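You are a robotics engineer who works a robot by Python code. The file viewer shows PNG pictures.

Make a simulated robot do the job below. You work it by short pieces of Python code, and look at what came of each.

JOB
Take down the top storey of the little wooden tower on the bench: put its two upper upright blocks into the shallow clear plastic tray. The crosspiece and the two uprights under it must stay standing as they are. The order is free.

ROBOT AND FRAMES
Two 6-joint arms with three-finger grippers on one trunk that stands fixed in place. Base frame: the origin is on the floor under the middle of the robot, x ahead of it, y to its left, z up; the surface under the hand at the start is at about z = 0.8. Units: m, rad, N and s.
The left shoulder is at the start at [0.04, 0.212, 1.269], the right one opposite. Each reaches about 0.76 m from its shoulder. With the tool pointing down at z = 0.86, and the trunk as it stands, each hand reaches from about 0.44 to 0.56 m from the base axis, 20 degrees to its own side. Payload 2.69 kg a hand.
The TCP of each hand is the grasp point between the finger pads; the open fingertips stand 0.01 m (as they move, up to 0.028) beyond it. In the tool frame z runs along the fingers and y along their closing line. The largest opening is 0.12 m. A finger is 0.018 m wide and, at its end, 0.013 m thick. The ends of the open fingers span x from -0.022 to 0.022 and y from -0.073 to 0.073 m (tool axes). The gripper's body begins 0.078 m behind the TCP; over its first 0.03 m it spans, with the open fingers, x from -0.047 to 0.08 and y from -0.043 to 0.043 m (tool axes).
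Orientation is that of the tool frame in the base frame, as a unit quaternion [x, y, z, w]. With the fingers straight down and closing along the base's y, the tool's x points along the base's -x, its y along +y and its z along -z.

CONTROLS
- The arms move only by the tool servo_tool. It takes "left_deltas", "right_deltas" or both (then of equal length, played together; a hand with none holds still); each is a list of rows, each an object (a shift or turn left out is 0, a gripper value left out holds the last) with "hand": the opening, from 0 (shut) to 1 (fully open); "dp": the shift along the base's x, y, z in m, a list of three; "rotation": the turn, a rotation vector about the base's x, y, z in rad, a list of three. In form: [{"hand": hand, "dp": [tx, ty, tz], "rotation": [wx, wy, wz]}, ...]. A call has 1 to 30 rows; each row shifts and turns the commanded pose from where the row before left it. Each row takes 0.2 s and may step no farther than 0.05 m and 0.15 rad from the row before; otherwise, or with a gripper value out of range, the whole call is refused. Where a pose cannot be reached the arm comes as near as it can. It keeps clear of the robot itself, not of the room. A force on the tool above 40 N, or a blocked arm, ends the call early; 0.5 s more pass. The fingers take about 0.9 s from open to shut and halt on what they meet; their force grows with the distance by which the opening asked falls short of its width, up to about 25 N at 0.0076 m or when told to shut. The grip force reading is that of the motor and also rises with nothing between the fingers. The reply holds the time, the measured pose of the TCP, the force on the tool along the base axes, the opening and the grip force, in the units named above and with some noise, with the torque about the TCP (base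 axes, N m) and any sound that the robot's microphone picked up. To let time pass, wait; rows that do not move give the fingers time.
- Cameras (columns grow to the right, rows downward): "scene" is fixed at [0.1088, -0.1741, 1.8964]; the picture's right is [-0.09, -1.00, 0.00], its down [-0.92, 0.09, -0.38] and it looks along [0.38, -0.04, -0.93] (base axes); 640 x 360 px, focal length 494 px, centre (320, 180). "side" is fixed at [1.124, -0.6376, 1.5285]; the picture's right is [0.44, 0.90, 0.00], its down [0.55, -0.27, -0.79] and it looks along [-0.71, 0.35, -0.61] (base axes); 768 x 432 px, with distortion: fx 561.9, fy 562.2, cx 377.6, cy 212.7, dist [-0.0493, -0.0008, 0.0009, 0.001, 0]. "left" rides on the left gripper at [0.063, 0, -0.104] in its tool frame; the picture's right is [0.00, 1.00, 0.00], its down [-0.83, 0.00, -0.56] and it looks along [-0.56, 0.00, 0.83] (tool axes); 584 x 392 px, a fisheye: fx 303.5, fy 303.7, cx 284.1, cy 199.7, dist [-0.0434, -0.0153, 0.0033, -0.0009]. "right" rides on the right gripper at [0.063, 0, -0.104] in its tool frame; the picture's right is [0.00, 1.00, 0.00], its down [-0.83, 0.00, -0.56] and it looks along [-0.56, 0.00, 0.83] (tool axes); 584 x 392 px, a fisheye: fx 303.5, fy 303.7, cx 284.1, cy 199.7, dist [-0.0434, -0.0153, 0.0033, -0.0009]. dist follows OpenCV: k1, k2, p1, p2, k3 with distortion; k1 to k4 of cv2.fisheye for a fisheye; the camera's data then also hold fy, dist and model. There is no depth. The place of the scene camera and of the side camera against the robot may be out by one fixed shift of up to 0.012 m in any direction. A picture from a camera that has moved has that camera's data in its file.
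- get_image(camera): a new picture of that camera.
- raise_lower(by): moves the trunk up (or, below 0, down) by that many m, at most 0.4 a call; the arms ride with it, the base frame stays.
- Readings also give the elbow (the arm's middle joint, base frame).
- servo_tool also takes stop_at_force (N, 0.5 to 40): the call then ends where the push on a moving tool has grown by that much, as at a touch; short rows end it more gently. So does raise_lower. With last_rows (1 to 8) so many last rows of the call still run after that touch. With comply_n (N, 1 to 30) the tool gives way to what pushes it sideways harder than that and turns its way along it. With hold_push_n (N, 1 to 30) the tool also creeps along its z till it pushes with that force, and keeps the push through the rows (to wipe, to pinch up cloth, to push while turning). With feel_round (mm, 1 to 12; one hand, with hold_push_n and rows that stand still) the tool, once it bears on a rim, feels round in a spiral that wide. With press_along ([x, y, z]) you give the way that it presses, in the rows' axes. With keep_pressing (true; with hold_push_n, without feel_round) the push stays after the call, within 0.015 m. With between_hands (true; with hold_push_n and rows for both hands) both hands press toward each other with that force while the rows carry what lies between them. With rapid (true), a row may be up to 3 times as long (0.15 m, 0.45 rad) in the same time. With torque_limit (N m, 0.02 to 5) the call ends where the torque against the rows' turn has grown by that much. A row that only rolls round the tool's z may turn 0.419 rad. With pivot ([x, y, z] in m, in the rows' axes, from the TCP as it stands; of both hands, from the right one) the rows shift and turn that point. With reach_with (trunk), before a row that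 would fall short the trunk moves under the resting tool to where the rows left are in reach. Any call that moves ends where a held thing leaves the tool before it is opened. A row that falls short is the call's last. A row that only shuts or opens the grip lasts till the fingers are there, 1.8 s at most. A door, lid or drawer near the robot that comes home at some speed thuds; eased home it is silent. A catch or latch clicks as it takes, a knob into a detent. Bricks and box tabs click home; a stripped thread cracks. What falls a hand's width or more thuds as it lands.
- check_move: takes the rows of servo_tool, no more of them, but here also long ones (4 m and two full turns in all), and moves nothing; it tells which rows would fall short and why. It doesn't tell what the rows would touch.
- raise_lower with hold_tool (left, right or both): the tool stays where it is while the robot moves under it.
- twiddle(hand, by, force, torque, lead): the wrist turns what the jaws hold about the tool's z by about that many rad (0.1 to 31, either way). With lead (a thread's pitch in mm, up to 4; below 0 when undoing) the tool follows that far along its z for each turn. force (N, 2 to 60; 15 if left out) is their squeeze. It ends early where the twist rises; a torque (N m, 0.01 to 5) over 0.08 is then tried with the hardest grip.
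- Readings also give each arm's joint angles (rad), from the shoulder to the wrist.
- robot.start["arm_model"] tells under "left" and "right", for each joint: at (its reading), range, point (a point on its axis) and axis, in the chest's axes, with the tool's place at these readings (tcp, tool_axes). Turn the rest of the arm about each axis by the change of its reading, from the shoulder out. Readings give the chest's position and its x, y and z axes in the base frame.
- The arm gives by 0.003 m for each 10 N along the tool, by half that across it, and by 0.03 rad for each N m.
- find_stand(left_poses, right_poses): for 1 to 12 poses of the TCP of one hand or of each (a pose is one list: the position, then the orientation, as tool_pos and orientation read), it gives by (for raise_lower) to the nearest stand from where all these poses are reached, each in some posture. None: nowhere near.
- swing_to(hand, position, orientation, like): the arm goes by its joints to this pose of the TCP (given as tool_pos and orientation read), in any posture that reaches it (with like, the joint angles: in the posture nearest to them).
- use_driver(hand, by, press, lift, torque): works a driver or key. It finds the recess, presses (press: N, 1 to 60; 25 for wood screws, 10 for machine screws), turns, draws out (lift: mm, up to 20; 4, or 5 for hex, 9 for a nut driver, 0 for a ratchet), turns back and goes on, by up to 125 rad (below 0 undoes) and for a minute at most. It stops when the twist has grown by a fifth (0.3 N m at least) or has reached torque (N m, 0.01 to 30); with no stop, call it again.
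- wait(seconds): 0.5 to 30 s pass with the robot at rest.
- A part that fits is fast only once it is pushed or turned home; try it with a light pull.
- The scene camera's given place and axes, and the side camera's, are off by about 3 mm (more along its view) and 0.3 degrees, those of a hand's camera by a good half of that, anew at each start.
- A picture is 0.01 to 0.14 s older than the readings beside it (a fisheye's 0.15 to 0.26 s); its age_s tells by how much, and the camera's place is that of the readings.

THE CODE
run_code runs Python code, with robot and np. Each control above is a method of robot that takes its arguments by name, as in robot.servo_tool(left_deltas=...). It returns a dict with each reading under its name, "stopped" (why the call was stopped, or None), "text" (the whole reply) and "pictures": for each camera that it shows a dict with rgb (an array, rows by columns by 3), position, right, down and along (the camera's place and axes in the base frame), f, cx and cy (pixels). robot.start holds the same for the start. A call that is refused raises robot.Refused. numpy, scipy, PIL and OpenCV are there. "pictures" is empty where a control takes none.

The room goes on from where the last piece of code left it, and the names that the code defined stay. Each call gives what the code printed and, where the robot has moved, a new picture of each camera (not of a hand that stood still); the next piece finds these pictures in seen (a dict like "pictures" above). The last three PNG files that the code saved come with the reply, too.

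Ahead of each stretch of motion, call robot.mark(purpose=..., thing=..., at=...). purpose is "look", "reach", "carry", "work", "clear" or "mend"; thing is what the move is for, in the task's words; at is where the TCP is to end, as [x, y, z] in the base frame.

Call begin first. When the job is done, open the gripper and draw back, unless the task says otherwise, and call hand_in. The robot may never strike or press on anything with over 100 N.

Request:
begin()

```text
The code runs in /workdir/runs/start0.
time_s: 0.0
left_tool_pos: [0.552, 0.2121, 1.0408]
left_orientation: [-0.001, 1.0, 0.0, 0.001]
left_contact_force: [0.5, -0.4, 0.0]
left_wrist_torque: [0.0, 0.01, 0.0]
left_gripper_width: 0.1202
left_finger_force: 0.0
left_joint angles: [1.197, 0.0, 0.0, 0.803, 0.0, -2.002, 0.0]
left_elbow: [0.323, 0.2123, 1.1887]
right_tool_pos: [0.2065, -0.7123, 1.0501]
right_orientation: [0.0, 1.0, -0.001, 0.0]
right_contact_force: [-0.2, -0.2, -0.6]
right_wrist_torque: [-0.03, -0.01, -0.05]
right_gripper_width: 0.1201
right_finger_force: 0.0
right_joint angles: [-0.648, 1.772, 0.0, 0.562, 2.222, -1.382, -1.005]
right_elbow: [0.096, -0.4993, 1.2991]
trunk travel left (down, up): [-0.396, 0.102]
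chest position: [0.0009, -0.0003, 1.2686]
chest axes: [[1.0, 0.0002, -0.0002], [-0.0002, 1.0, 0.0002], [0.0002, -0.0002, 1.0]]
at 0 s; pictures: scene, right, left, side
```

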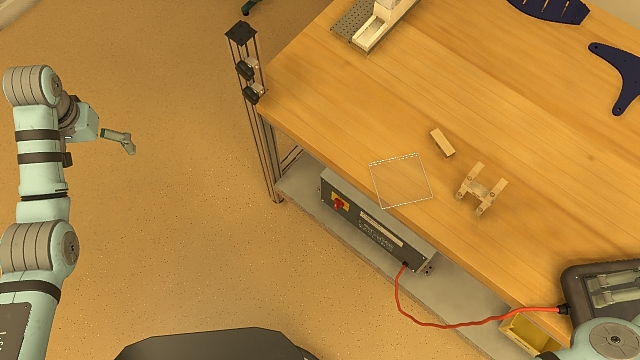

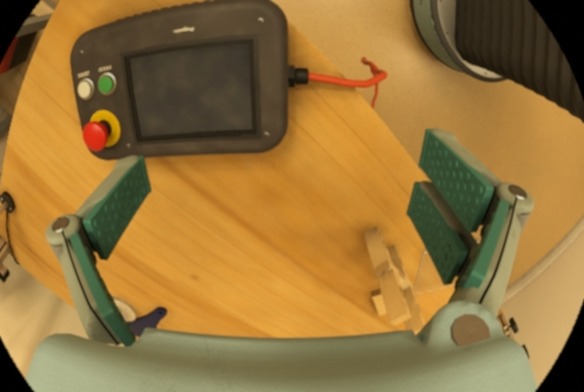

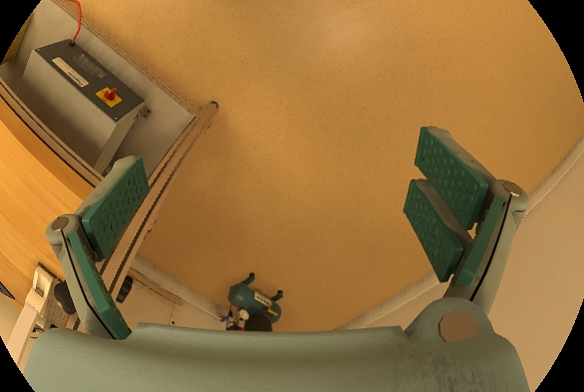

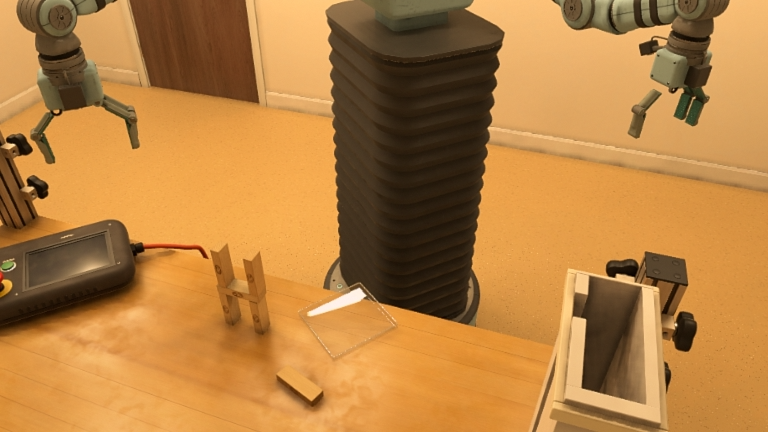

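```python
from PIL import Image
import cv2
P=robot.start['pictures']
for k,v in P.items():
    print(k,{a:b for a,b in v.items() if a!='rgb'})
def crop(img,box,s,name):
    im=Image.fromarray(img).crop(box); im=im.resize((im.width*s,im.height*s),Image.BICUBIC); im.save(name)
crop(P['scene']['rgb'],(355,115,525,235),7,'a.png')
crop(P['side']['rgb'],(190,230,410,415),6,'b.png')
crop(P['right']['rgb'],(340,205,460,345),7,'c.png')
print(robot.start['arm_model'])
```

```text
scene {'position': array([ 0.1088, -0.1741,  1.8964]), 'right': array([-0.0934, -0.9956,  0.    ]), 'down': array([-0.9212,  0.0864, -0.3794]), 'along': array([ 0.3778, -0.0354, -0.9252]), 'f': 494.5, 'cx': 320.0, 'cy': 180.0, 'age_s': 0.078}
right {'position': array([ 0.1454, -0.7121,  1.1544]), 'right': array([-0.0037,  1.    , -0.0017]), 'down': array([0.8317, 0.0039, 0.5553]), 'along': array([ 5.553e-01,  7.000e-04, -8.317e-01]), 'f': 303.5, 'cx': 284.1, 'cy': 199.7, 'fy': 303.7, 'dist': array([-0.0434, -0.0153,  0.0033, -0.0009]), 'model': 'fisheye', 'age_s': 0.22}
left {'position': array([0.4891, 0.2136, 1.1459]), 'right': array([0.0042, 1.    , 0.0011]), 'down': array([ 0.8309, -0.0041,  0.5565]), 'along': array([ 0.5565, -0.0014, -0.8309]), 'f': 303.5, 'cx': 284.1, 'cy': 199.7, 'fy': 303.7, 'dist': array([-0.0434, -0.0153,  0.0033, -0.0009]), 'model': 'fisheye', 'age_s': 0.201}
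side {'position': array([ 1.124 , -0.6376,  1.5285]), 'right': array([0.4392, 0.8984, 0.    ]), 'down': array([ 0.5462, -0.2671, -0.7939]), 'along': array([-0.7133,  0.3487, -0.608 ]), 'f': 561.9, 'cx': 377.6, 'cy': 212.7, 'fy': 562.2, 'dist': array([-0.0493, -0.0008,  0.0009,  0.001 ,  0.    ]), 'model': 'radial', 'age_s': 0.075}
{'left': {'at': [1.19764, 0.0, 0.0, 0.80372, -0.00017, -2.00119, -0.00017], 'range': [[-1.15192, 2.96706], [-0.40143, 2.56563], [0.0, 0.0], [0.03491, 2.51327], [-2.86234, 2.86234], [-2.00713, 2.00713], [-3.00197, 3.00197]], 'point': [[0.0398, 0.1477, 0.0001], [0.0398, 0.2124, 0.0001], [0.1217, 0.2123, -0.032], [0.3228, 0.2123, -0.081], [0.4039, 0.2123, -0.0742], [0.5515, 0.2123, -0.0064], [0.5515, 0.2123, -0.0614]], 'axis': [[0.0, -1.0, 0.0002], [0.3644, 0.0002, 0.9312], [0.0, 0.0, 0.0], [0.0, -1.0, 0.0002], [-0.9087, -0.0001, -0.4175], [0.0, -1.0, 0.0001], [-0.0003, 0.0001, 1.0]], 'slides': [False, False, False, False, False, False, False], 'tcp': [0.5515, 0.2123, -0.2268], 'tool_axes': [[-1.0, 0.0001, -0.0003], [0.0001, 1.0, -0.0001], [0.0003, -0.0001, -1.0]]}, 'right': {'at': [-0.64734, 1.77116, 0.0, 0.56165, 2.22128, -1.38213, -1.00531], 'range': [[-1.15192, 2.96706], [-0.40143, 2.56563], [0.0, 0.0], [0.03491, 2.51327], [-2.86234, 2.86234], [-2.00713, 2.00713], [-3.00197, 3.00197]], 'point': [[0.0398, -0.1471, 0.0001], [0.0398, -0.2118, 0.0002], [0.0503, -0.2979, 0.0141], [0.097, -0.499, 0.03], [0.1203, -0.5769, 0.0323], [0.2058, -0.7116, 0.002], [0.2059, -0.7117, -0.053]], 'axis': [[0.0, -1.0, 0.0002], [-0.7978, 0.0001, 0.6029], [0.0, 0.0, 0.0], [0.5908, 0.1991, 0.7818], [0.5265, -0.8295, -0.1866], [-0.8443, -0.5359, 0.0], [0.0005, -0.0008, -1.0]], 'slides': [False, False, False, False, False, False, False], 'tcp': [0.206, -0.7118, -0.2184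], 'tool_axes': [[-1.0, -0.0001, -0.0005], [-0.0001, 1.0, -0.0008], [0.0005, -0.0008, -1.0]]}}
at 0 s; pictures: a.png, b.png, c.png
```

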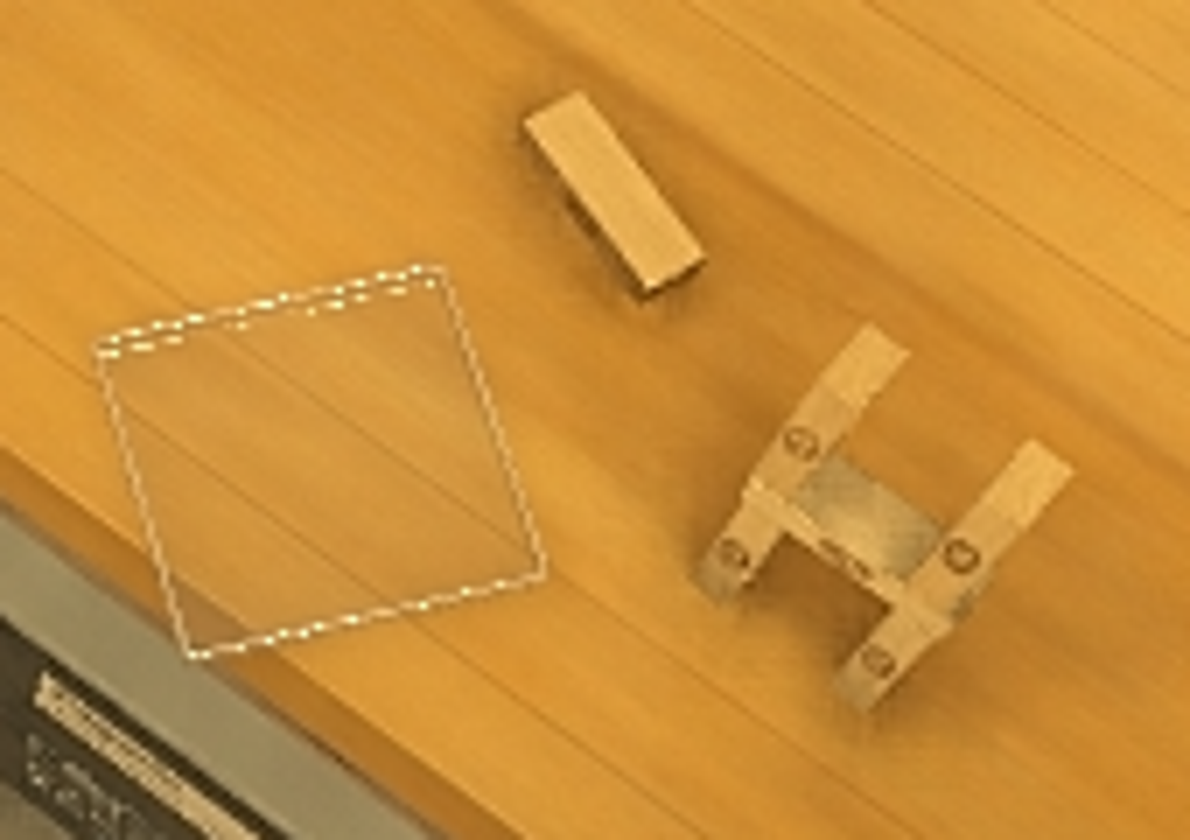

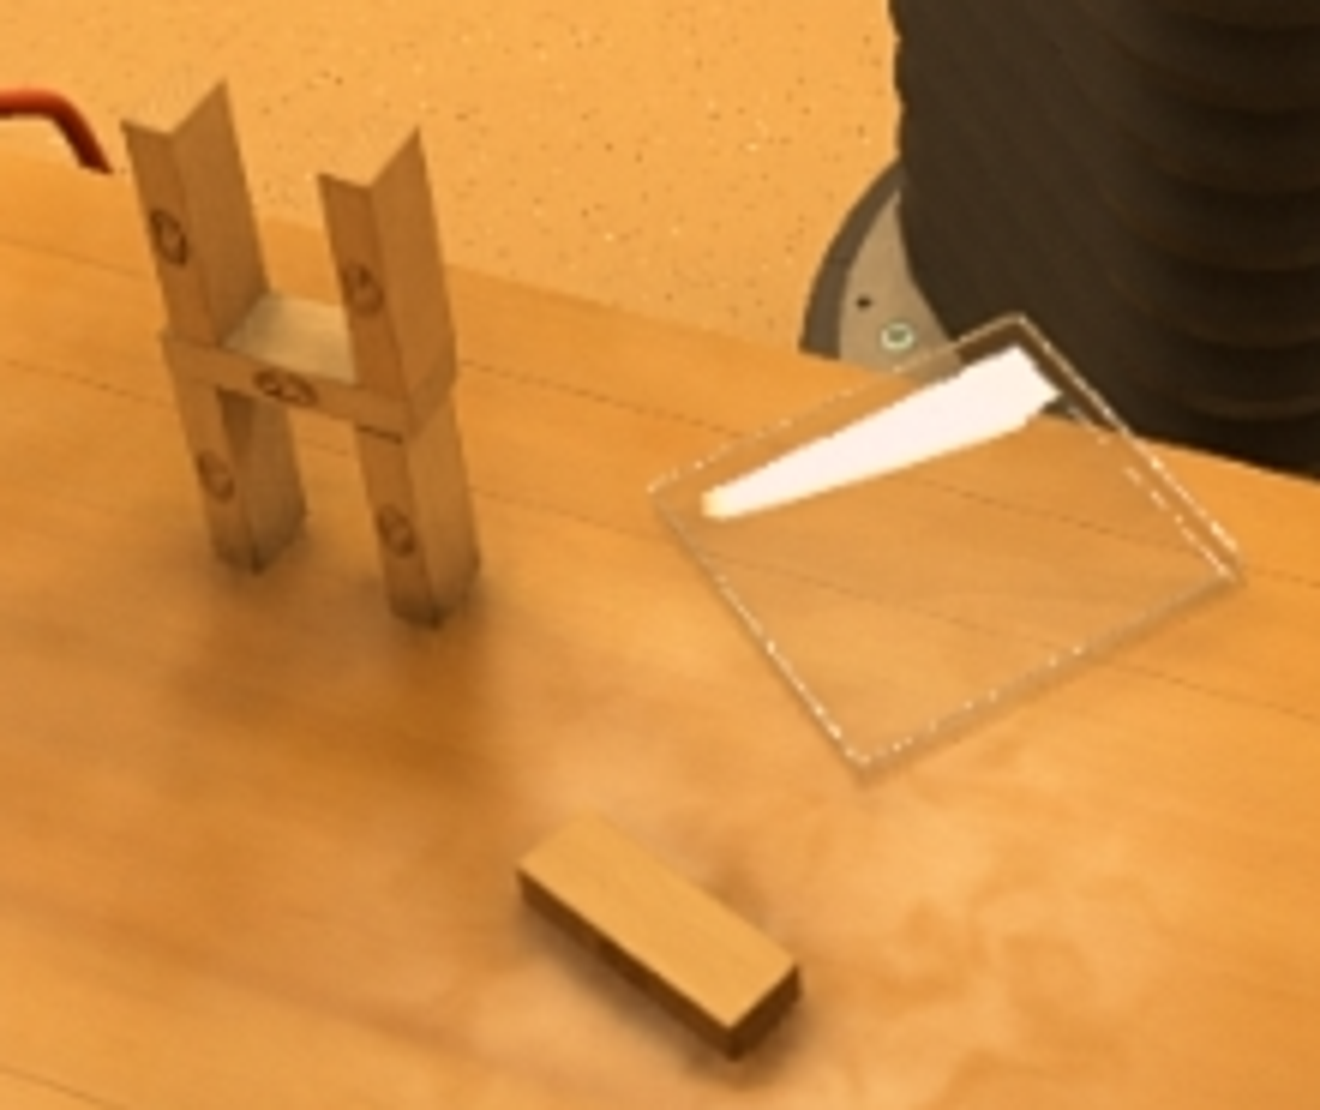

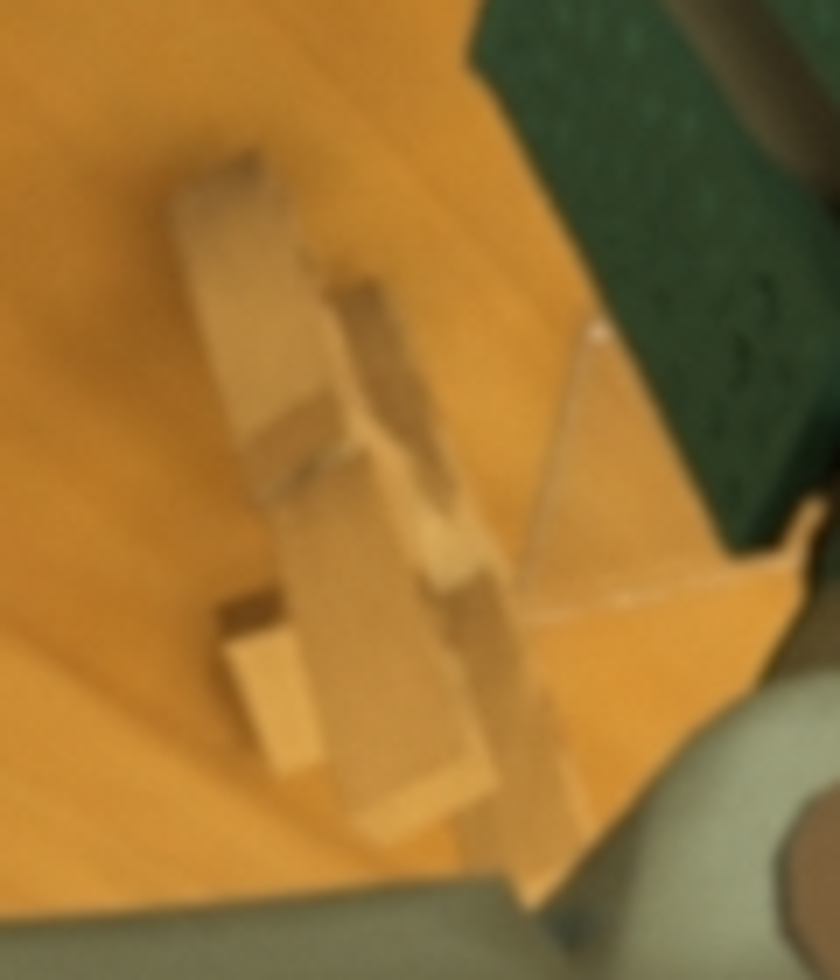

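```python
def proj(c,X):
    X=np.atleast_2d(np.array(X,float))-c['position']
    R=np.array([c['right'],c['down'],c['along']])
    Y=X@R.T
    K=np.array([[c['f'],0,c['cx']],[0,c.get('fy',c['f']),c['cy']],[0,0,1.]])
    if c.get('model')=='fisheye':
        uv,_=cv2.fisheye.projectPoints(Y.reshape(-1,1,3),np.zeros(3),np.zeros(3),K,np.array(c['dist'],float))
    else:
        uv,_=cv2.projectPoints(Y.reshape(-1,1,3),np.zeros(3),np.zeros(3),K,np.array(c.get('dist',np.zeros(5)),float))
    return uv.reshape(-1,2)
def ray(c,u,v):
    K=np.array([[c['f'],0,c['cx']],[0,c.get('fy',c['f']),c['cy']],[0,0,1.]])
    p=np.array([[[u,v]]],float)
    if c.get('model')=='fisheye': n=cv2.fisheye.undistortPoints(p,K,np.array(c['dist'],float))
    else: n=cv2.undistortPoints(p,K,np.array(c.get('dist',np.zeros(5)),float))
    x,y=n.ravel()
    d=x*c['right']+y*c['down']+c['along']; return d/np.linalg.norm(d)
def onz(c,u,v,z):
    d=ray(c,u,v); return c['position']+d*(z-c['position'][2])/d[2]
def tri(obs):
    A=np.zeros((3,3));b=np.zeros(3)
    for c,u,v in obs:
        d=ray(c,u,v);M=np.eye(3)-np.outer(d,d);A+=M;b+=M@c['position']
    X=np.linalg.solve(A,b)
    return X,[round(float(np.linalg.norm(np.cross(X-c['position'],ray(c,u,v)))),4) for c,u,v in obs]
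def grab(cam,n=8):
    L=[]
    for i in range(n):
        r=robot.get_image(camera=cam); c=r['pictures'][cam]; L.append(c['rgb'].astype(float))
    c=dict(c); c['rgb']=np.clip(np.mean(L,0)+.5,0,255).astype(np.uint8); return c
S=grab('scene');D=grab('side');Rr=grab('right')
np.set_printoptions(precision=4,suppress=True)
a=lambda x,y:(S,355+x/7-.5,115+y/7-.5)
b=lambda x,y:(D,190+x/6-.5,230+y/6-.5)
c_=lambda x,y:(Rr,340+x/7-.5,205+y/7-.5)
for n,o in dict(
 tray_far_right=[a(443,267),b(862,765)],tray_far_left=[a(96,346),b(1240,567)],tray_near_left=[a(191,658),b(1020,317)],tray_near_right=[a(545,574),b(649,490)],
 sp1=[a(580,91),b(730,1028)],sp2=[a(524,123),b(797,964)],sp3=[a(646,290),b(588,810)],sp4=[a(705,257),b(518,868)],
 A_top_far_out=[a(1075,470),b(122,120)],A_top_far_in=[a(1033,438),b(168,137)],B_top_far_in=[a(912,352),b(319,172)],B_top_far_out=[a(870,321),b(367,187)],
).items(): print(n,*tri(o))
crop(S['rgb'],(445,150,520,225),13,'a.png')
crop(D['rgb'],(200,235,285,345),10,'b.png')
crop(Rr['rgb'],(340,205,460,345),7,'c.png')
```

```text
tray_far_right [ 0.596  -0.456   0.8224] [0.0003, 0.0003]
tray_far_left [ 0.5781 -0.335   0.8201] [0.0015, 0.0015]
tray_near_left [ 0.4639 -0.3503  0.8215] [0.0005, 0.0005]
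tray_near_right [ 0.4816 -0.472   0.8218] [0.0015, 0.0015]
sp1 [ 0.6572 -0.5148  0.8256] [0.0009, 0.0009]
sp2 [ 0.6469 -0.4934  0.8248] [0.001, 0.001]
sp3 [ 0.5801 -0.5241  0.8237] [0.0012, 0.0012]
sp4 [ 0.5901 -0.5461  0.8247] [0.001, 0.001]
A_top_far_out [ 0.446  -0.5858  0.9752] [0.0003, 0.0003]
A_top_far_in [ 0.457  -0.5766  0.9748] [0.0006, 0.0006]
B_top_far_in [ 0.4868 -0.5468  0.9756] [0.0001, 0.0001]
B_top_far_out [ 0.4976 -0.5373  0.9756] [0.0004, 0.0004]
at 0 s; pictures: a.png, b.png, c.png
```

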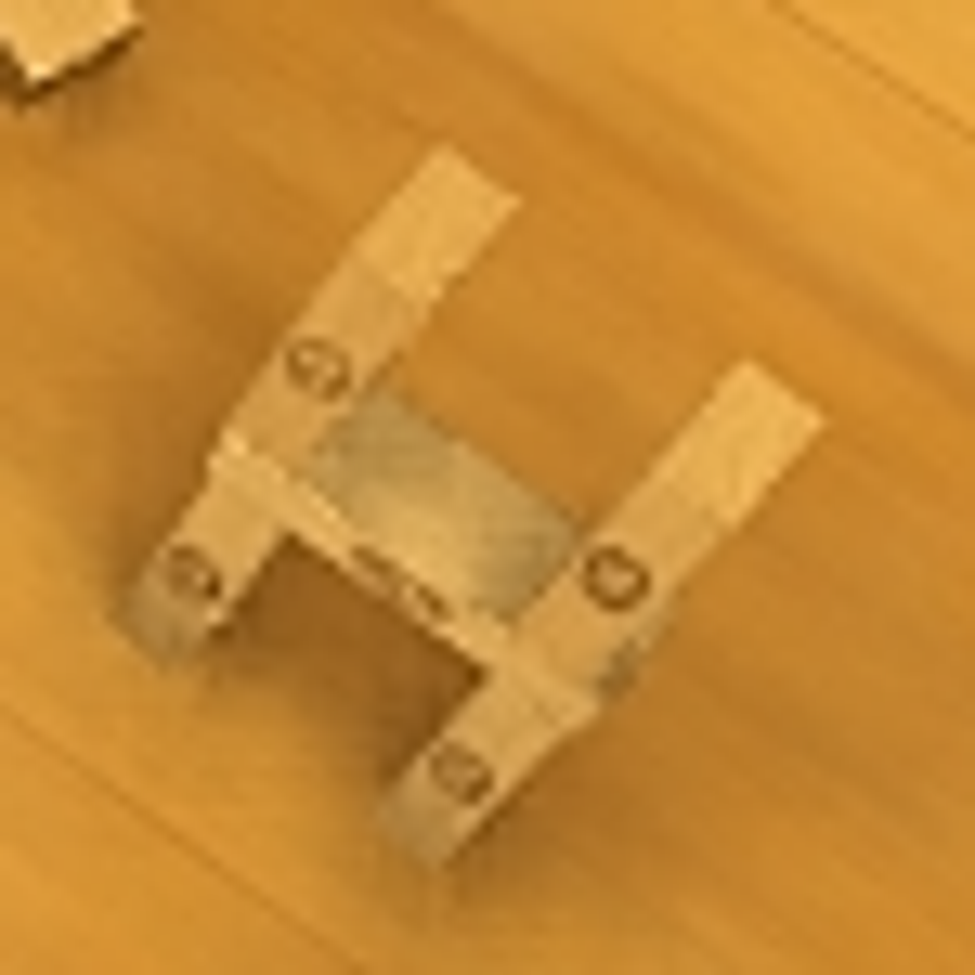

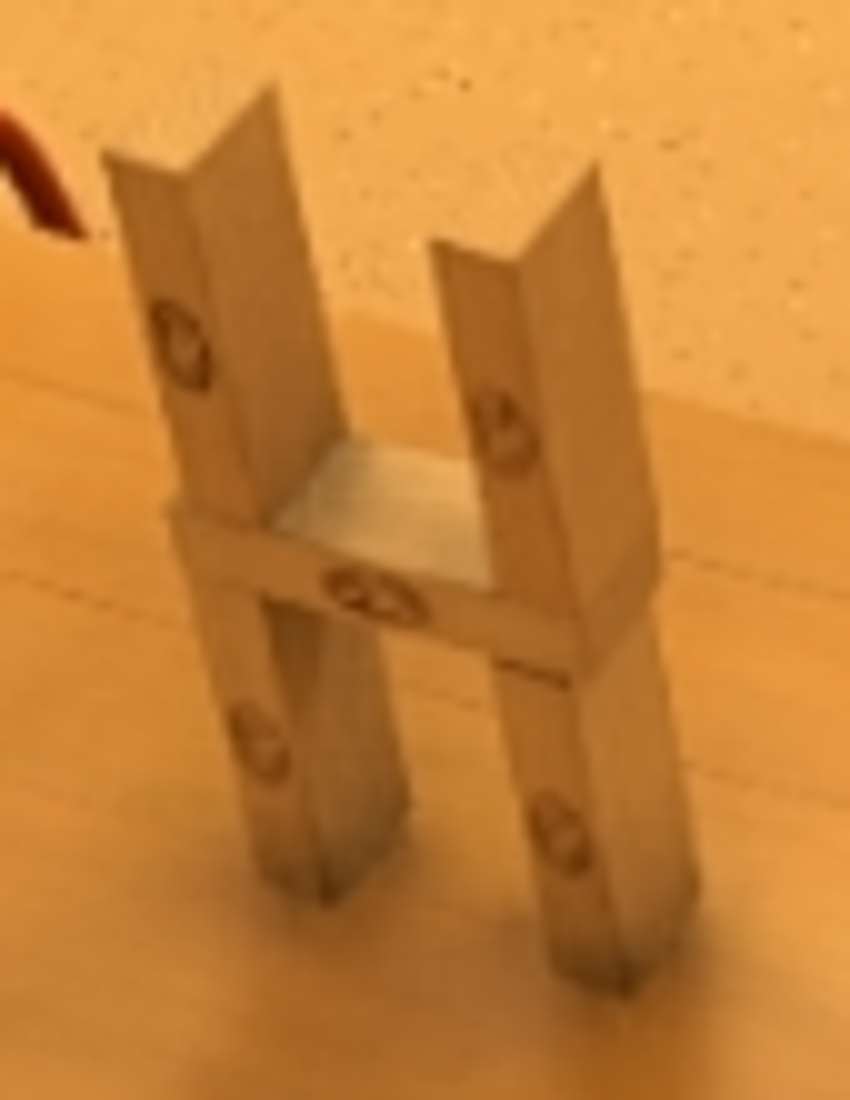

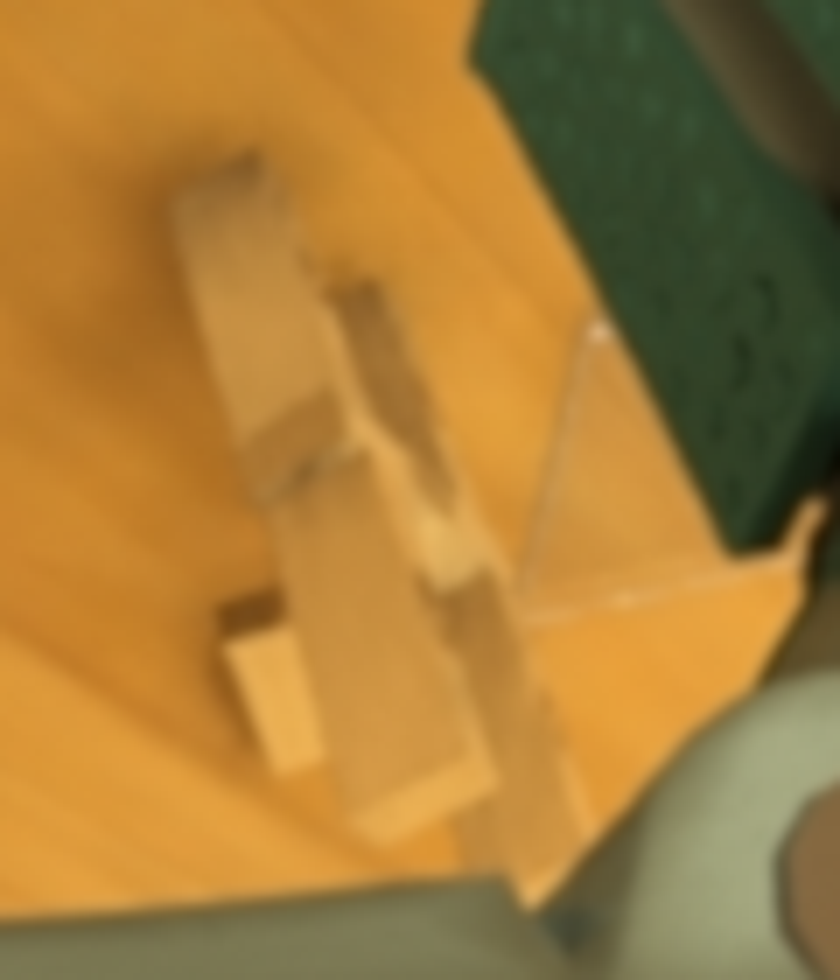

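```python
from scipy.optimize import least_squares
from scipy.spatial.transform import Rotation as Rot
a2=lambda x,y:(S,445+x/13-.5,150+y/13-.5)
b2=lambda x,y:(D,200+x/10-.5,235+y/10-.5)
# tower frame: u along the crosspiece (A->B), v away from the robot, z up from the bench
def T(p,q):
    th=p[3];u=np.array([np.cos(th),np.sin(th),0]);v=np.array([np.sin(th),-np.cos(th),0])
    q=np.atleast_2d(q); return np.array(p[:3])+q[:,:1]*u+q[:,1:2]*v+q[:,2:]*np.array([0,0,1.])
def pts(s,L=.075,W=.025,H=.015):
    t=2*L+H
    return [(a2(826,415),(-s-H/2,W/2,t)),(a2(750,358),(-s+H/2,W/2,t)),(a2(521,200),(s-H/2,W/2,t)),(a2(445,143),(s+H/2,W/2,t)),
    (a2(735,531),(-s-H/2,-W/2,t)),(a2(428,314),(s-H/2,-W/2,t)),(a2(356,258),(s+H/2,-W/2,t)),
    (b2(102,148),(-s-H/2,W/2,t)),(b2(182,174),(-s+H/2,W/2,t)),(b2(274,76),(-s+H/2,-W/2,t)),
    (b2(430,238),(s-H/2,W/2,t)),(b2(514,263),(s+H/2,W/2,t)),(b2(599,158),(s+H/2,-W/2,t)),
    (b2(330,908),(-s+H/2,W/2,0)),(b2(628,998),(s+H/2,W/2,0)),(b2(702,900),(s+H/2,-W/2,0)),(b2(411,815),(-s+H/2,-W/2,0)),(a2(436,870),(-s-H/2,-W/2,0))]
def res(x): return np.concatenate([proj(o[0],T(x,q))[0]-o[1:] for o,q in pts(*x[4:])])
f=least_squares(res,[.463,-.552,.81,.75,.028,.075,.025,.015]);print(f.x,np.abs(f.fun).max(),f.fun.std())
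tw=f.x
def box(c,h):
    V=np.array([[c[0]+i*h[0],c[1]+j*h[1],c[2]+k*h[2]] for i in(-1,1) for j in(-1,1) for k in(-1,1)])
    return [(V[i],V[j]) for i in range(8) for j in range(i) if bin(i^j).count('1')==1]
def edges(p,which='abcAB'):
    s,L,W,H=p[4:8];E=[]
    for n,c,h in [('a',(-s,0,L/2),(H/2,W/2,L/2)),('b',(s,0,L/2),(H/2,W/2,L/2)),('c',(0,0,L+H/2),(L/2,W/2,H/2)),('A',(-s,0,1.5*L+H),(H/2,W/2,L/2)),('B',(s,0,1.5*L+H),(H/2,W/2,L/2))]:
        if n in which: E+=[(T(p,e0)[0],T(p,e1)[0]) for e0,e1 in box(c,h)]
    return E
def over(c,E,bx,s,name):
    im=np.array(Image.fromarray(c['rgb']).crop(bx).resize(((bx[2]-bx[0])*s,(bx[3]-bx[1])*s),Image.BICUBIC))
    for e0,e1 in E:
        uv=(proj(c,np.linspace(e0,e1,8))+.5-np.array(bx[:2]))*s
        cv2.polylines(im,[np.round(uv*16).astype(np.int32)],False,(0,0,255),1,cv2.LINE_AA,4)
    Image.fromarray(im).save(name)
over(S,edges(tw),(445,150,520,225),11,'a.png');over(D,edges(tw),(200,235,285,345),9,'b.png');over(Rr,edges(tw),(340,205,460,345),7,'c.png')
```

```text
[ 0.4627 -0.5535  0.8114  0.7643  0.0283  0.0751  0.0245  0.0129] 1.788775025193786 0.7029596566488585
at 0 s; pictures: a.png, b.png, c.png
```

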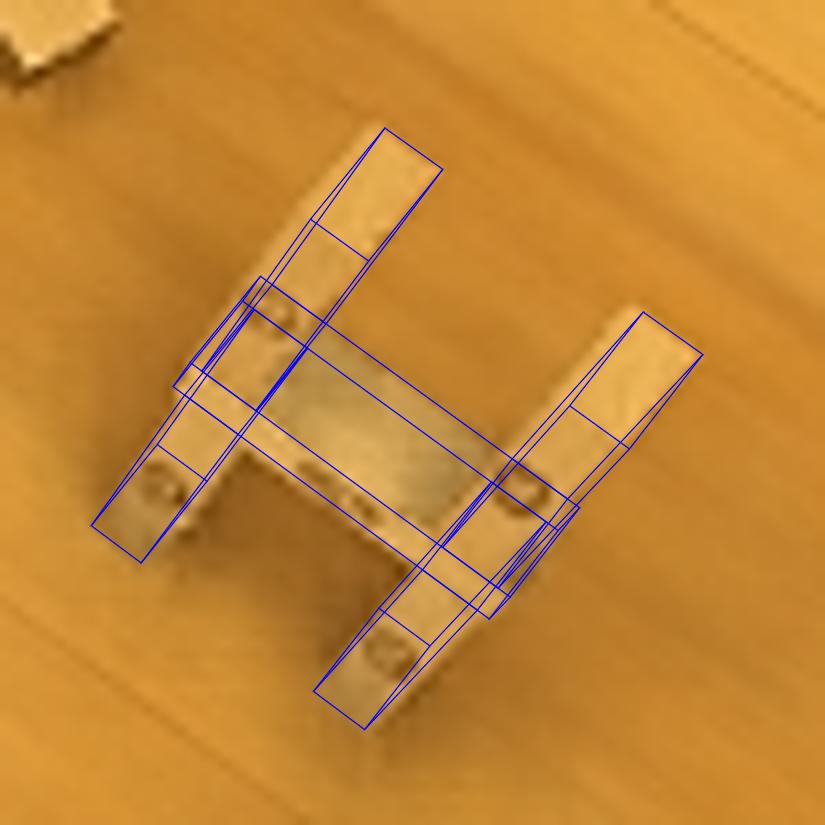

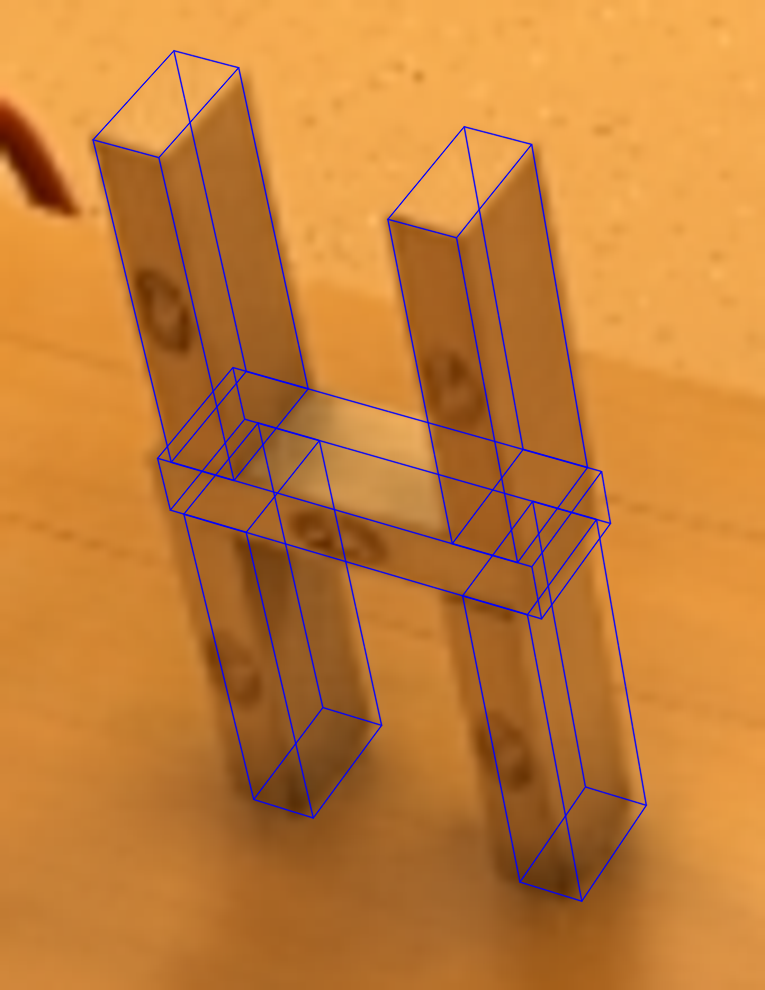

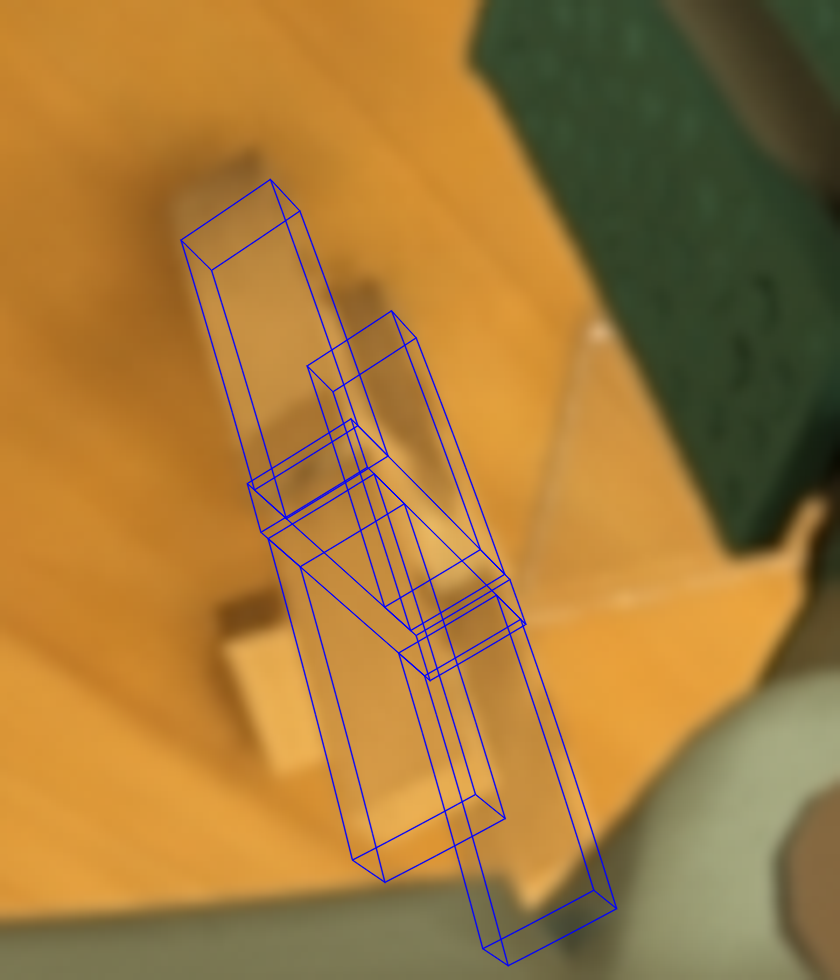

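```python
R0=Rot.from_quat([0,1,0,0])
def ori(yaw,lean): return Rot.from_euler('z',yaw)*Rot.from_euler('y',-lean)*R0
def state():
    r=robot.get_image(camera='right'); return r
r=state(); print([k for k in r.keys()]); print(r['text'])
p0=np.array(robot.start['right_tool_pos']);q0=Rot.from_quat(robot.start['right_orientation'])
def rows_of(poses,p,q):
    out=[]
    for P_,Q_,h in poses:
        d={'dp':[float(x) for x in np.array(P_)-p],'rotation':[float(x) for x in (Q_*q.inv()).as_rotvec()]}
        if h is not None: d['hand']=float(h)
        out.append(d);p=np.array(P_);q=Q_
    return out
off=np.array([-.002,-.002,-.008])
tB=T(tw,(tw[4],0,.164))[0]+off;tA=T(tw,(-tw[4],0,.164))[0]+off;print(tA,tB)
for ld in (12,15,18):
    Qg=ori(tw[3]-np.pi/2,np.radians(ld));Qp=ori(-.3,np.radians(ld))
    W=[(tB+[0,0,.06],Qg,.3),(tB,Qg,None),(tB+[0,0,.03],Qg,None),([.525,-.378,.92],Qp,None),([.525,-.378,.875],Qp,None),([.525,-.378,.95],Qp,None),(tA+[0,0,.06],Qg,None),(tA,Qg,None),(tA+[0,0,.03],Qg,None),([.52,-.432,.875],Qp,None)]
    print(ld,robot.check_move(right_deltas=rows_of(W,p0,q0))['text'])
```

```text
['stopped', 'text', 'taken', 'pictures']
taken
[ 0.4403 -0.5751  0.9674] [ 0.4812 -0.5359  0.9674]
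12 right hand would fall short: row 2, 3, 4, 5, 6, 7, 8, 10 (row 2: joint 1 at its end (1 is at the shoulder); short by 0.044 m and 0.0 rad; another posture of the arm reaches the last pose; with reach_with the robot looks for a place from which the rows are in reach)
15 right hand would fall short: row 2, 4, 5, 6, 7, 8, 10 (row 2: joint 1 at its end (1 is at the shoulder); short by 0.028 m and 0.0 rad; another posture of the arm reaches the last pose; with reach_with the robot looks for a place from which the rows are in reach)
18 right hand would fall short: row 2, 4, 5, 6, 7, 10 (row 2: joint 1 at its end (1 is at the shoulder); short by 0.016 m and 0.0 rad; another posture of the arm reaches the last pose; with reach_with the robot looks for a place from which the rows are in reach)
at 0 s; pictures: scene, side
```

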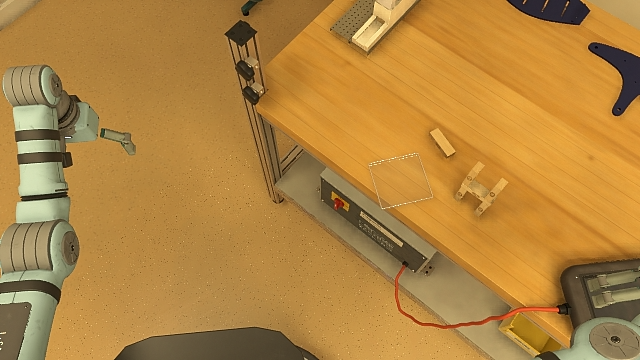

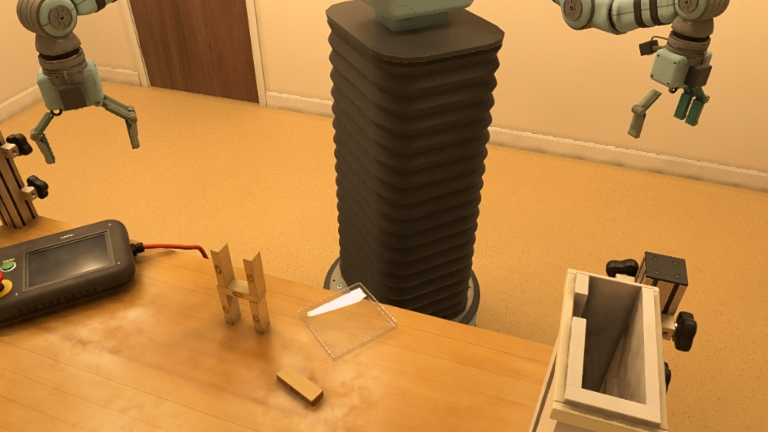

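```python
AM=robot.start['arm_model']['right']
at=np.array(AM['at']);rng=np.array(AM['range']);pt=np.array(AM['point']);ax=np.array(AM['axis'])
chest=np.array([0.0009,-0.0003,1.2686])
def fk(q,dz=0,full=False):
    R=np.eye(3);t=np.zeros(3);J=[]
    for i in range(7):
        J.append(R@pt[i]+t+chest+[0,0,dz])
        if i==2: continue
        Ri=Rot.from_rotvec(ax[i]/np.linalg.norm(ax[i])*(q[i]-at[i])).as_matrix()
        t=t+R@(pt[i]-Ri@pt[i]);R=R@Ri
    p=R@np.array(AM['tcp'])+t+chest+[0,0,dz];Q=Rot.from_matrix(R@np.array(AM['tool_axes']).T)
    return (p,Q,J) if full else (p,Q)
idx=[0,1,3,4,5,6]
def ik(p,Q,seed,dz=0):
    def r(x):
        q=np.zeros(7);q[idx]=x;pp,QQ=fk(q,dz);return np.r_[pp-p,.3*(QQ*Q.inv()).as_rotvec()]
    s=least_squares(r,np.clip(np.array(seed)[idx],rng[idx,0]+1e-3,rng[idx,1]-1e-3),bounds=(rng[idx,0],rng[idx,1]),max_nfev=60)
    q=np.zeros(7);q[idx]=s.x;return q,np.linalg.norm(s.fun)
def allik(p,Q,dz=0,n=25):
    g=np.random.default_rng(0);out=[]
    for k in range(n):
        q,e=ik(np.array(p),Q,g.uniform(rng[:,0],rng[:,1]),dz)
        if e<1e-4 and not any(np.abs(q-o).max()<.02 for o in out): out.append(q)
    return out
Qg=ori(tw[3]-np.pi/2,np.radians(15));Qp=ori(-.3,np.radians(15))
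for n,p,Q in [('start',p0,q0),('hoverB',tB+[0,0,.06],Qg),('B',tB,Qg),('tray',[.525,-.378,.875],Qp)]:
    print(n)
    for q in allik(p,Q): print('  ',q.round(2),fk(q,0,True)[2][3].round(3))
```

```text
start
   [ 0.66  1.37  0.    0.56  0.91 -1.77 -1.01] [ 0.098 -0.499  1.24 ]
   [-0.65  1.77  0.    0.56 -0.92  1.38  2.14] [ 0.098 -0.499  1.299]
   [ 0.67  1.37  0.    0.56 -2.24  1.77  2.13] [ 0.099 -0.499  1.24 ]
   [-0.64  1.77  0.    0.56  2.21 -1.38 -1.  ] [ 0.097 -0.499  1.298]
hoverB
   [ 0.93  0.7   0.    1.02 -2.81  1.79 -2.75] [ 0.237 -0.4    1.156]
   [ 0.93  0.7   0.    1.03  0.33 -1.79  0.39] [ 0.237 -0.4    1.156]
   [-1.07  2.45  0.    1.03 -0.53  0.74 -2.65] [ 0.251 -0.4    1.352]
   [-1.07  2.45  0.    1.03  2.61 -0.74  0.49] [ 0.251 -0.4    1.353]
B
   [ 0.83  0.67  0.    0.95 -2.79  1.63 -2.74] [ 0.228 -0.395  1.134]
   [ 0.83  0.67  0.    0.96  0.35 -1.63  0.4 ] [ 0.228 -0.395  1.134]
tray
   [ 0.68  0.35  0.    1.04  0.24 -1.49  0.12] [ 0.236 -0.312  1.072]
at 0 s; pictures: none, as the robot has not moved
```

```python
qs=np.array(robot.start['right_joint angles'])
for h in (.07,.10):
    qe,e=ik(tB+[0,0,h],Qg,[.93,.7,0,1.03,.33,-1.79,.39]);print(qe,e)
    for s in np.linspace(0,1,13):
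        p,Q,J=fk(qs+(qe-qs)*s,0,True)
        tips=p+Q.apply([[i*.022,j*.073,.01] for i in(-1,1) for j in(-1,1)])
        print(round(s,2),p.round(3),Q.apply([0,0,1]).round(2),tips[:,2].min().round(3))
```

```text
[ 0.9498  0.6981  0.      1.0305  0.3274 -1.8172  0.3834] 2.3621122007057775e-10
0.0 [ 0.207 -0.712  1.05 ] [ 0. -0. -1.] 1.04
0.08 [ 0.185 -0.706  1.029] [-0.02  0.04 -1.  ] 1.016
0.17 [ 0.173 -0.695  1.005] [-0.04  0.08 -1.  ] 0.988
0.25 [ 0.171 -0.682  0.98 ] [-0.06  0.11 -0.99] 0.961
0.33 [ 0.179 -0.667  0.956] [-0.07  0.14 -0.99] 0.936
0.42 [ 0.197 -0.651  0.936] [-0.08  0.14 -0.99] 0.916
0.5 [ 0.225 -0.635  0.922] [-0.08  0.14 -0.99] 0.902
0.58 [ 0.26  -0.619  0.915] [-0.07  0.11 -0.99] 0.897
0.67 [ 0.301 -0.602  0.917] [-0.04  0.08 -1.  ] 0.902
0.75 [ 0.346 -0.586  0.93 ] [-0.01  0.02 -1.  ] 0.918
0.83 [ 0.393 -0.57   0.954] [ 0.04 -0.04 -1.  ] 0.942
0.92 [ 0.439 -0.553  0.99 ] [ 0.11 -0.11 -0.99] 0.976
1.0 [ 0.481 -0.536  1.037] [ 0.18 -0.19 -0.97] 1.022
[ 1.0233  0.6988  0.      1.0325  0.2976 -1.8852  0.3615] 1.8901339005098423e-11
0.0 [ 0.207 -0.712  1.05 ] [ 0. -0. -1.] 1.04
0.08 [ 0.186 -0.705  1.03 ] [-0.02  0.04 -1.  ] 1.016
0.17 [ 0.174 -0.694  1.006] [-0.04  0.09 -1.  ] 0.989
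0.25 [ 0.173 -0.68   0.982] [-0.06  0.12 -0.99] 0.963
0.33 [ 0.182 -0.665  0.96 ] [-0.07  0.15 -0.99] 0.939
0.42 [ 0.201 -0.649  0.942] [-0.08  0.16 -0.98] 0.921
0.5 [ 0.23  -0.633  0.93 ] [-0.08  0.15 -0.99] 0.909
0.58 [ 0.266 -0.617  0.926] [-0.07  0.12 -0.99] 0.907
0.67 [ 0.307 -0.601  0.931] [-0.04  0.08 -1.  ] 0.915
0.75 [ 0.353 -0.585  0.947] [-0.01  0.03 -1.  ] 0.935
0.83 [ 0.399 -0.569  0.976] [ 0.04 -0.04 -1.  ] 0.964
0.92 [ 0.443 -0.553  1.016] [ 0.11 -0.11 -0.99] 1.001
1.0 [ 0.481 -0.536  1.067] [ 0.18 -0.19 -0.97] 1.052
at 0 s; pictures: none, as the robot has not moved
```

```python
print(onz(D,15,225,.81),onz(D,38,222,.81))
pe=np.array([.37,-.59,1.06]);Qe=ori(-.65,np.radians(11))
qe,e=ik(pe,Qe,[.93,.7,0,1.03,.33,-1.79,.39]);print(qe,e)
robot.mark(purpose='reach',thing='left upper upright block',at=[float(x) for x in tB])
try:
    r=robot.swing_to(hand='right',position=pe.tolist(),orientation=Qe.as_quat().tolist(),like=qe.tolist());print(r['text'])
except robot.Refused as ex: print('refused',ex)
```

```text
[-0.0151 -0.9259  0.81  ] [-0.0042 -0.8807  0.81  ]
[ 0.5955  1.1455  0.      1.2852  0.9287 -1.8482  0.3347] 2.786104146927302e-09
time_s: 2.2
left_tool_pos: [0.552, 0.2116, 1.0408]
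left_orientation: [-0.001, 1.0, 0.001, 0.001]
left_contact_force: [-0.1, 0.2, 1.1]
left_wrist_torque: [0.02, -0.04, 0.0]
left_gripper_width: 0.1202
left_finger_force: 0.0
left_joint angles: [1.199, 0.0, 0.0, 0.801, -0.002, -2.0, 0.0]
left_elbow: [0.323, 0.2123, 1.1887]
right_tool_pos: [0.3703, -0.5911, 1.0609]
right_orientation: [0.319, 0.943, -0.03, 0.091]
right_contact_force: [-0.2, 0.0, -0.8]
right_wrist_torque: [-0.01, 0.0, 0.06]
right_gripper_width: 0.1201
right_finger_force: 0.1
right_joint angles: [0.602, 1.141, 0.0, 1.283, 0.92, -1.85, 0.332]
right_elbow: [0.1337, -0.4754, 1.1826]
trunk travel left (down, up): [-0.396, 0.102]
chest position: [0.0007, -0.0004, 1.2685]
chest axes: [[1.0, 0.0001, 0.0], [-0.0001, 1.0, 0.0004], [0.0, -0.0004, 1.0]]
at 2 s; pictures: scene, right, side
```

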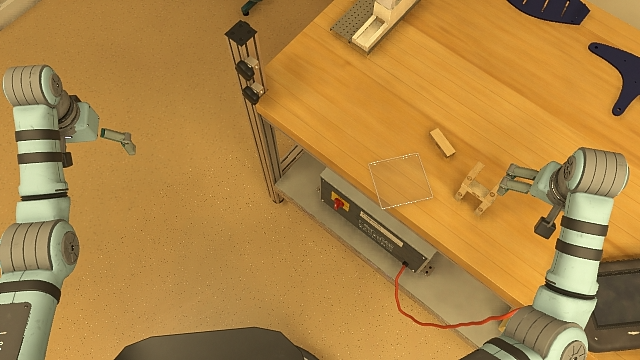

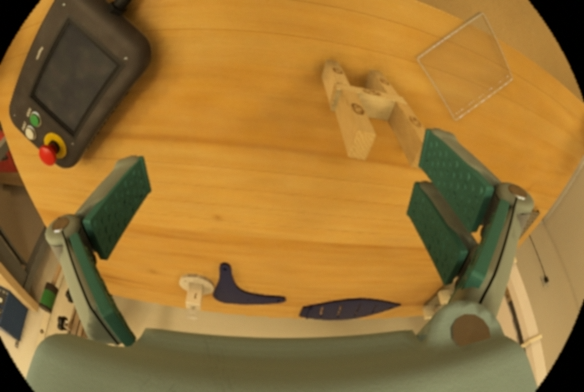

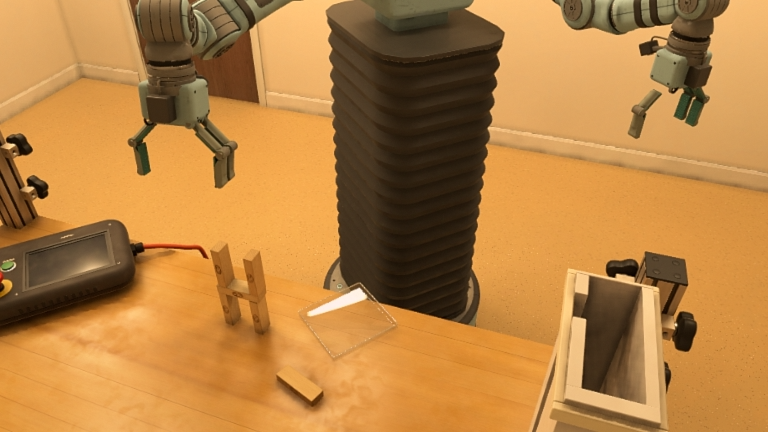

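```python
last=r
R1=grab('right');D1=grab('side');S1=grab('scene')
tw1=tw.copy();tw1[:3]+=off
over(R1,edges(tw1),(310,50,440,180),8,'a.png')
def crop2(img,box,s,name):
    im=np.array(Image.fromarray(img).crop(box)).astype(float)
    lo=np.percentile(im,1,axis=(0,1));hi=np.percentile(im,99.7,axis=(0,1))
    im=Image.fromarray(np.clip((im-lo)/(hi-lo)*255,0,255).astype(np.uint8)); im.resize((im.width*s,im.height*s),Image.BICUBIC).save(name)
crop2(R1['rgb'],(310,50,425,175),9,'b.png')
crop(R1['rgb'],(405,0,525,130),8,'c.png')
```

```text
at 2 s; pictures: a.png, b.png, c.png
```

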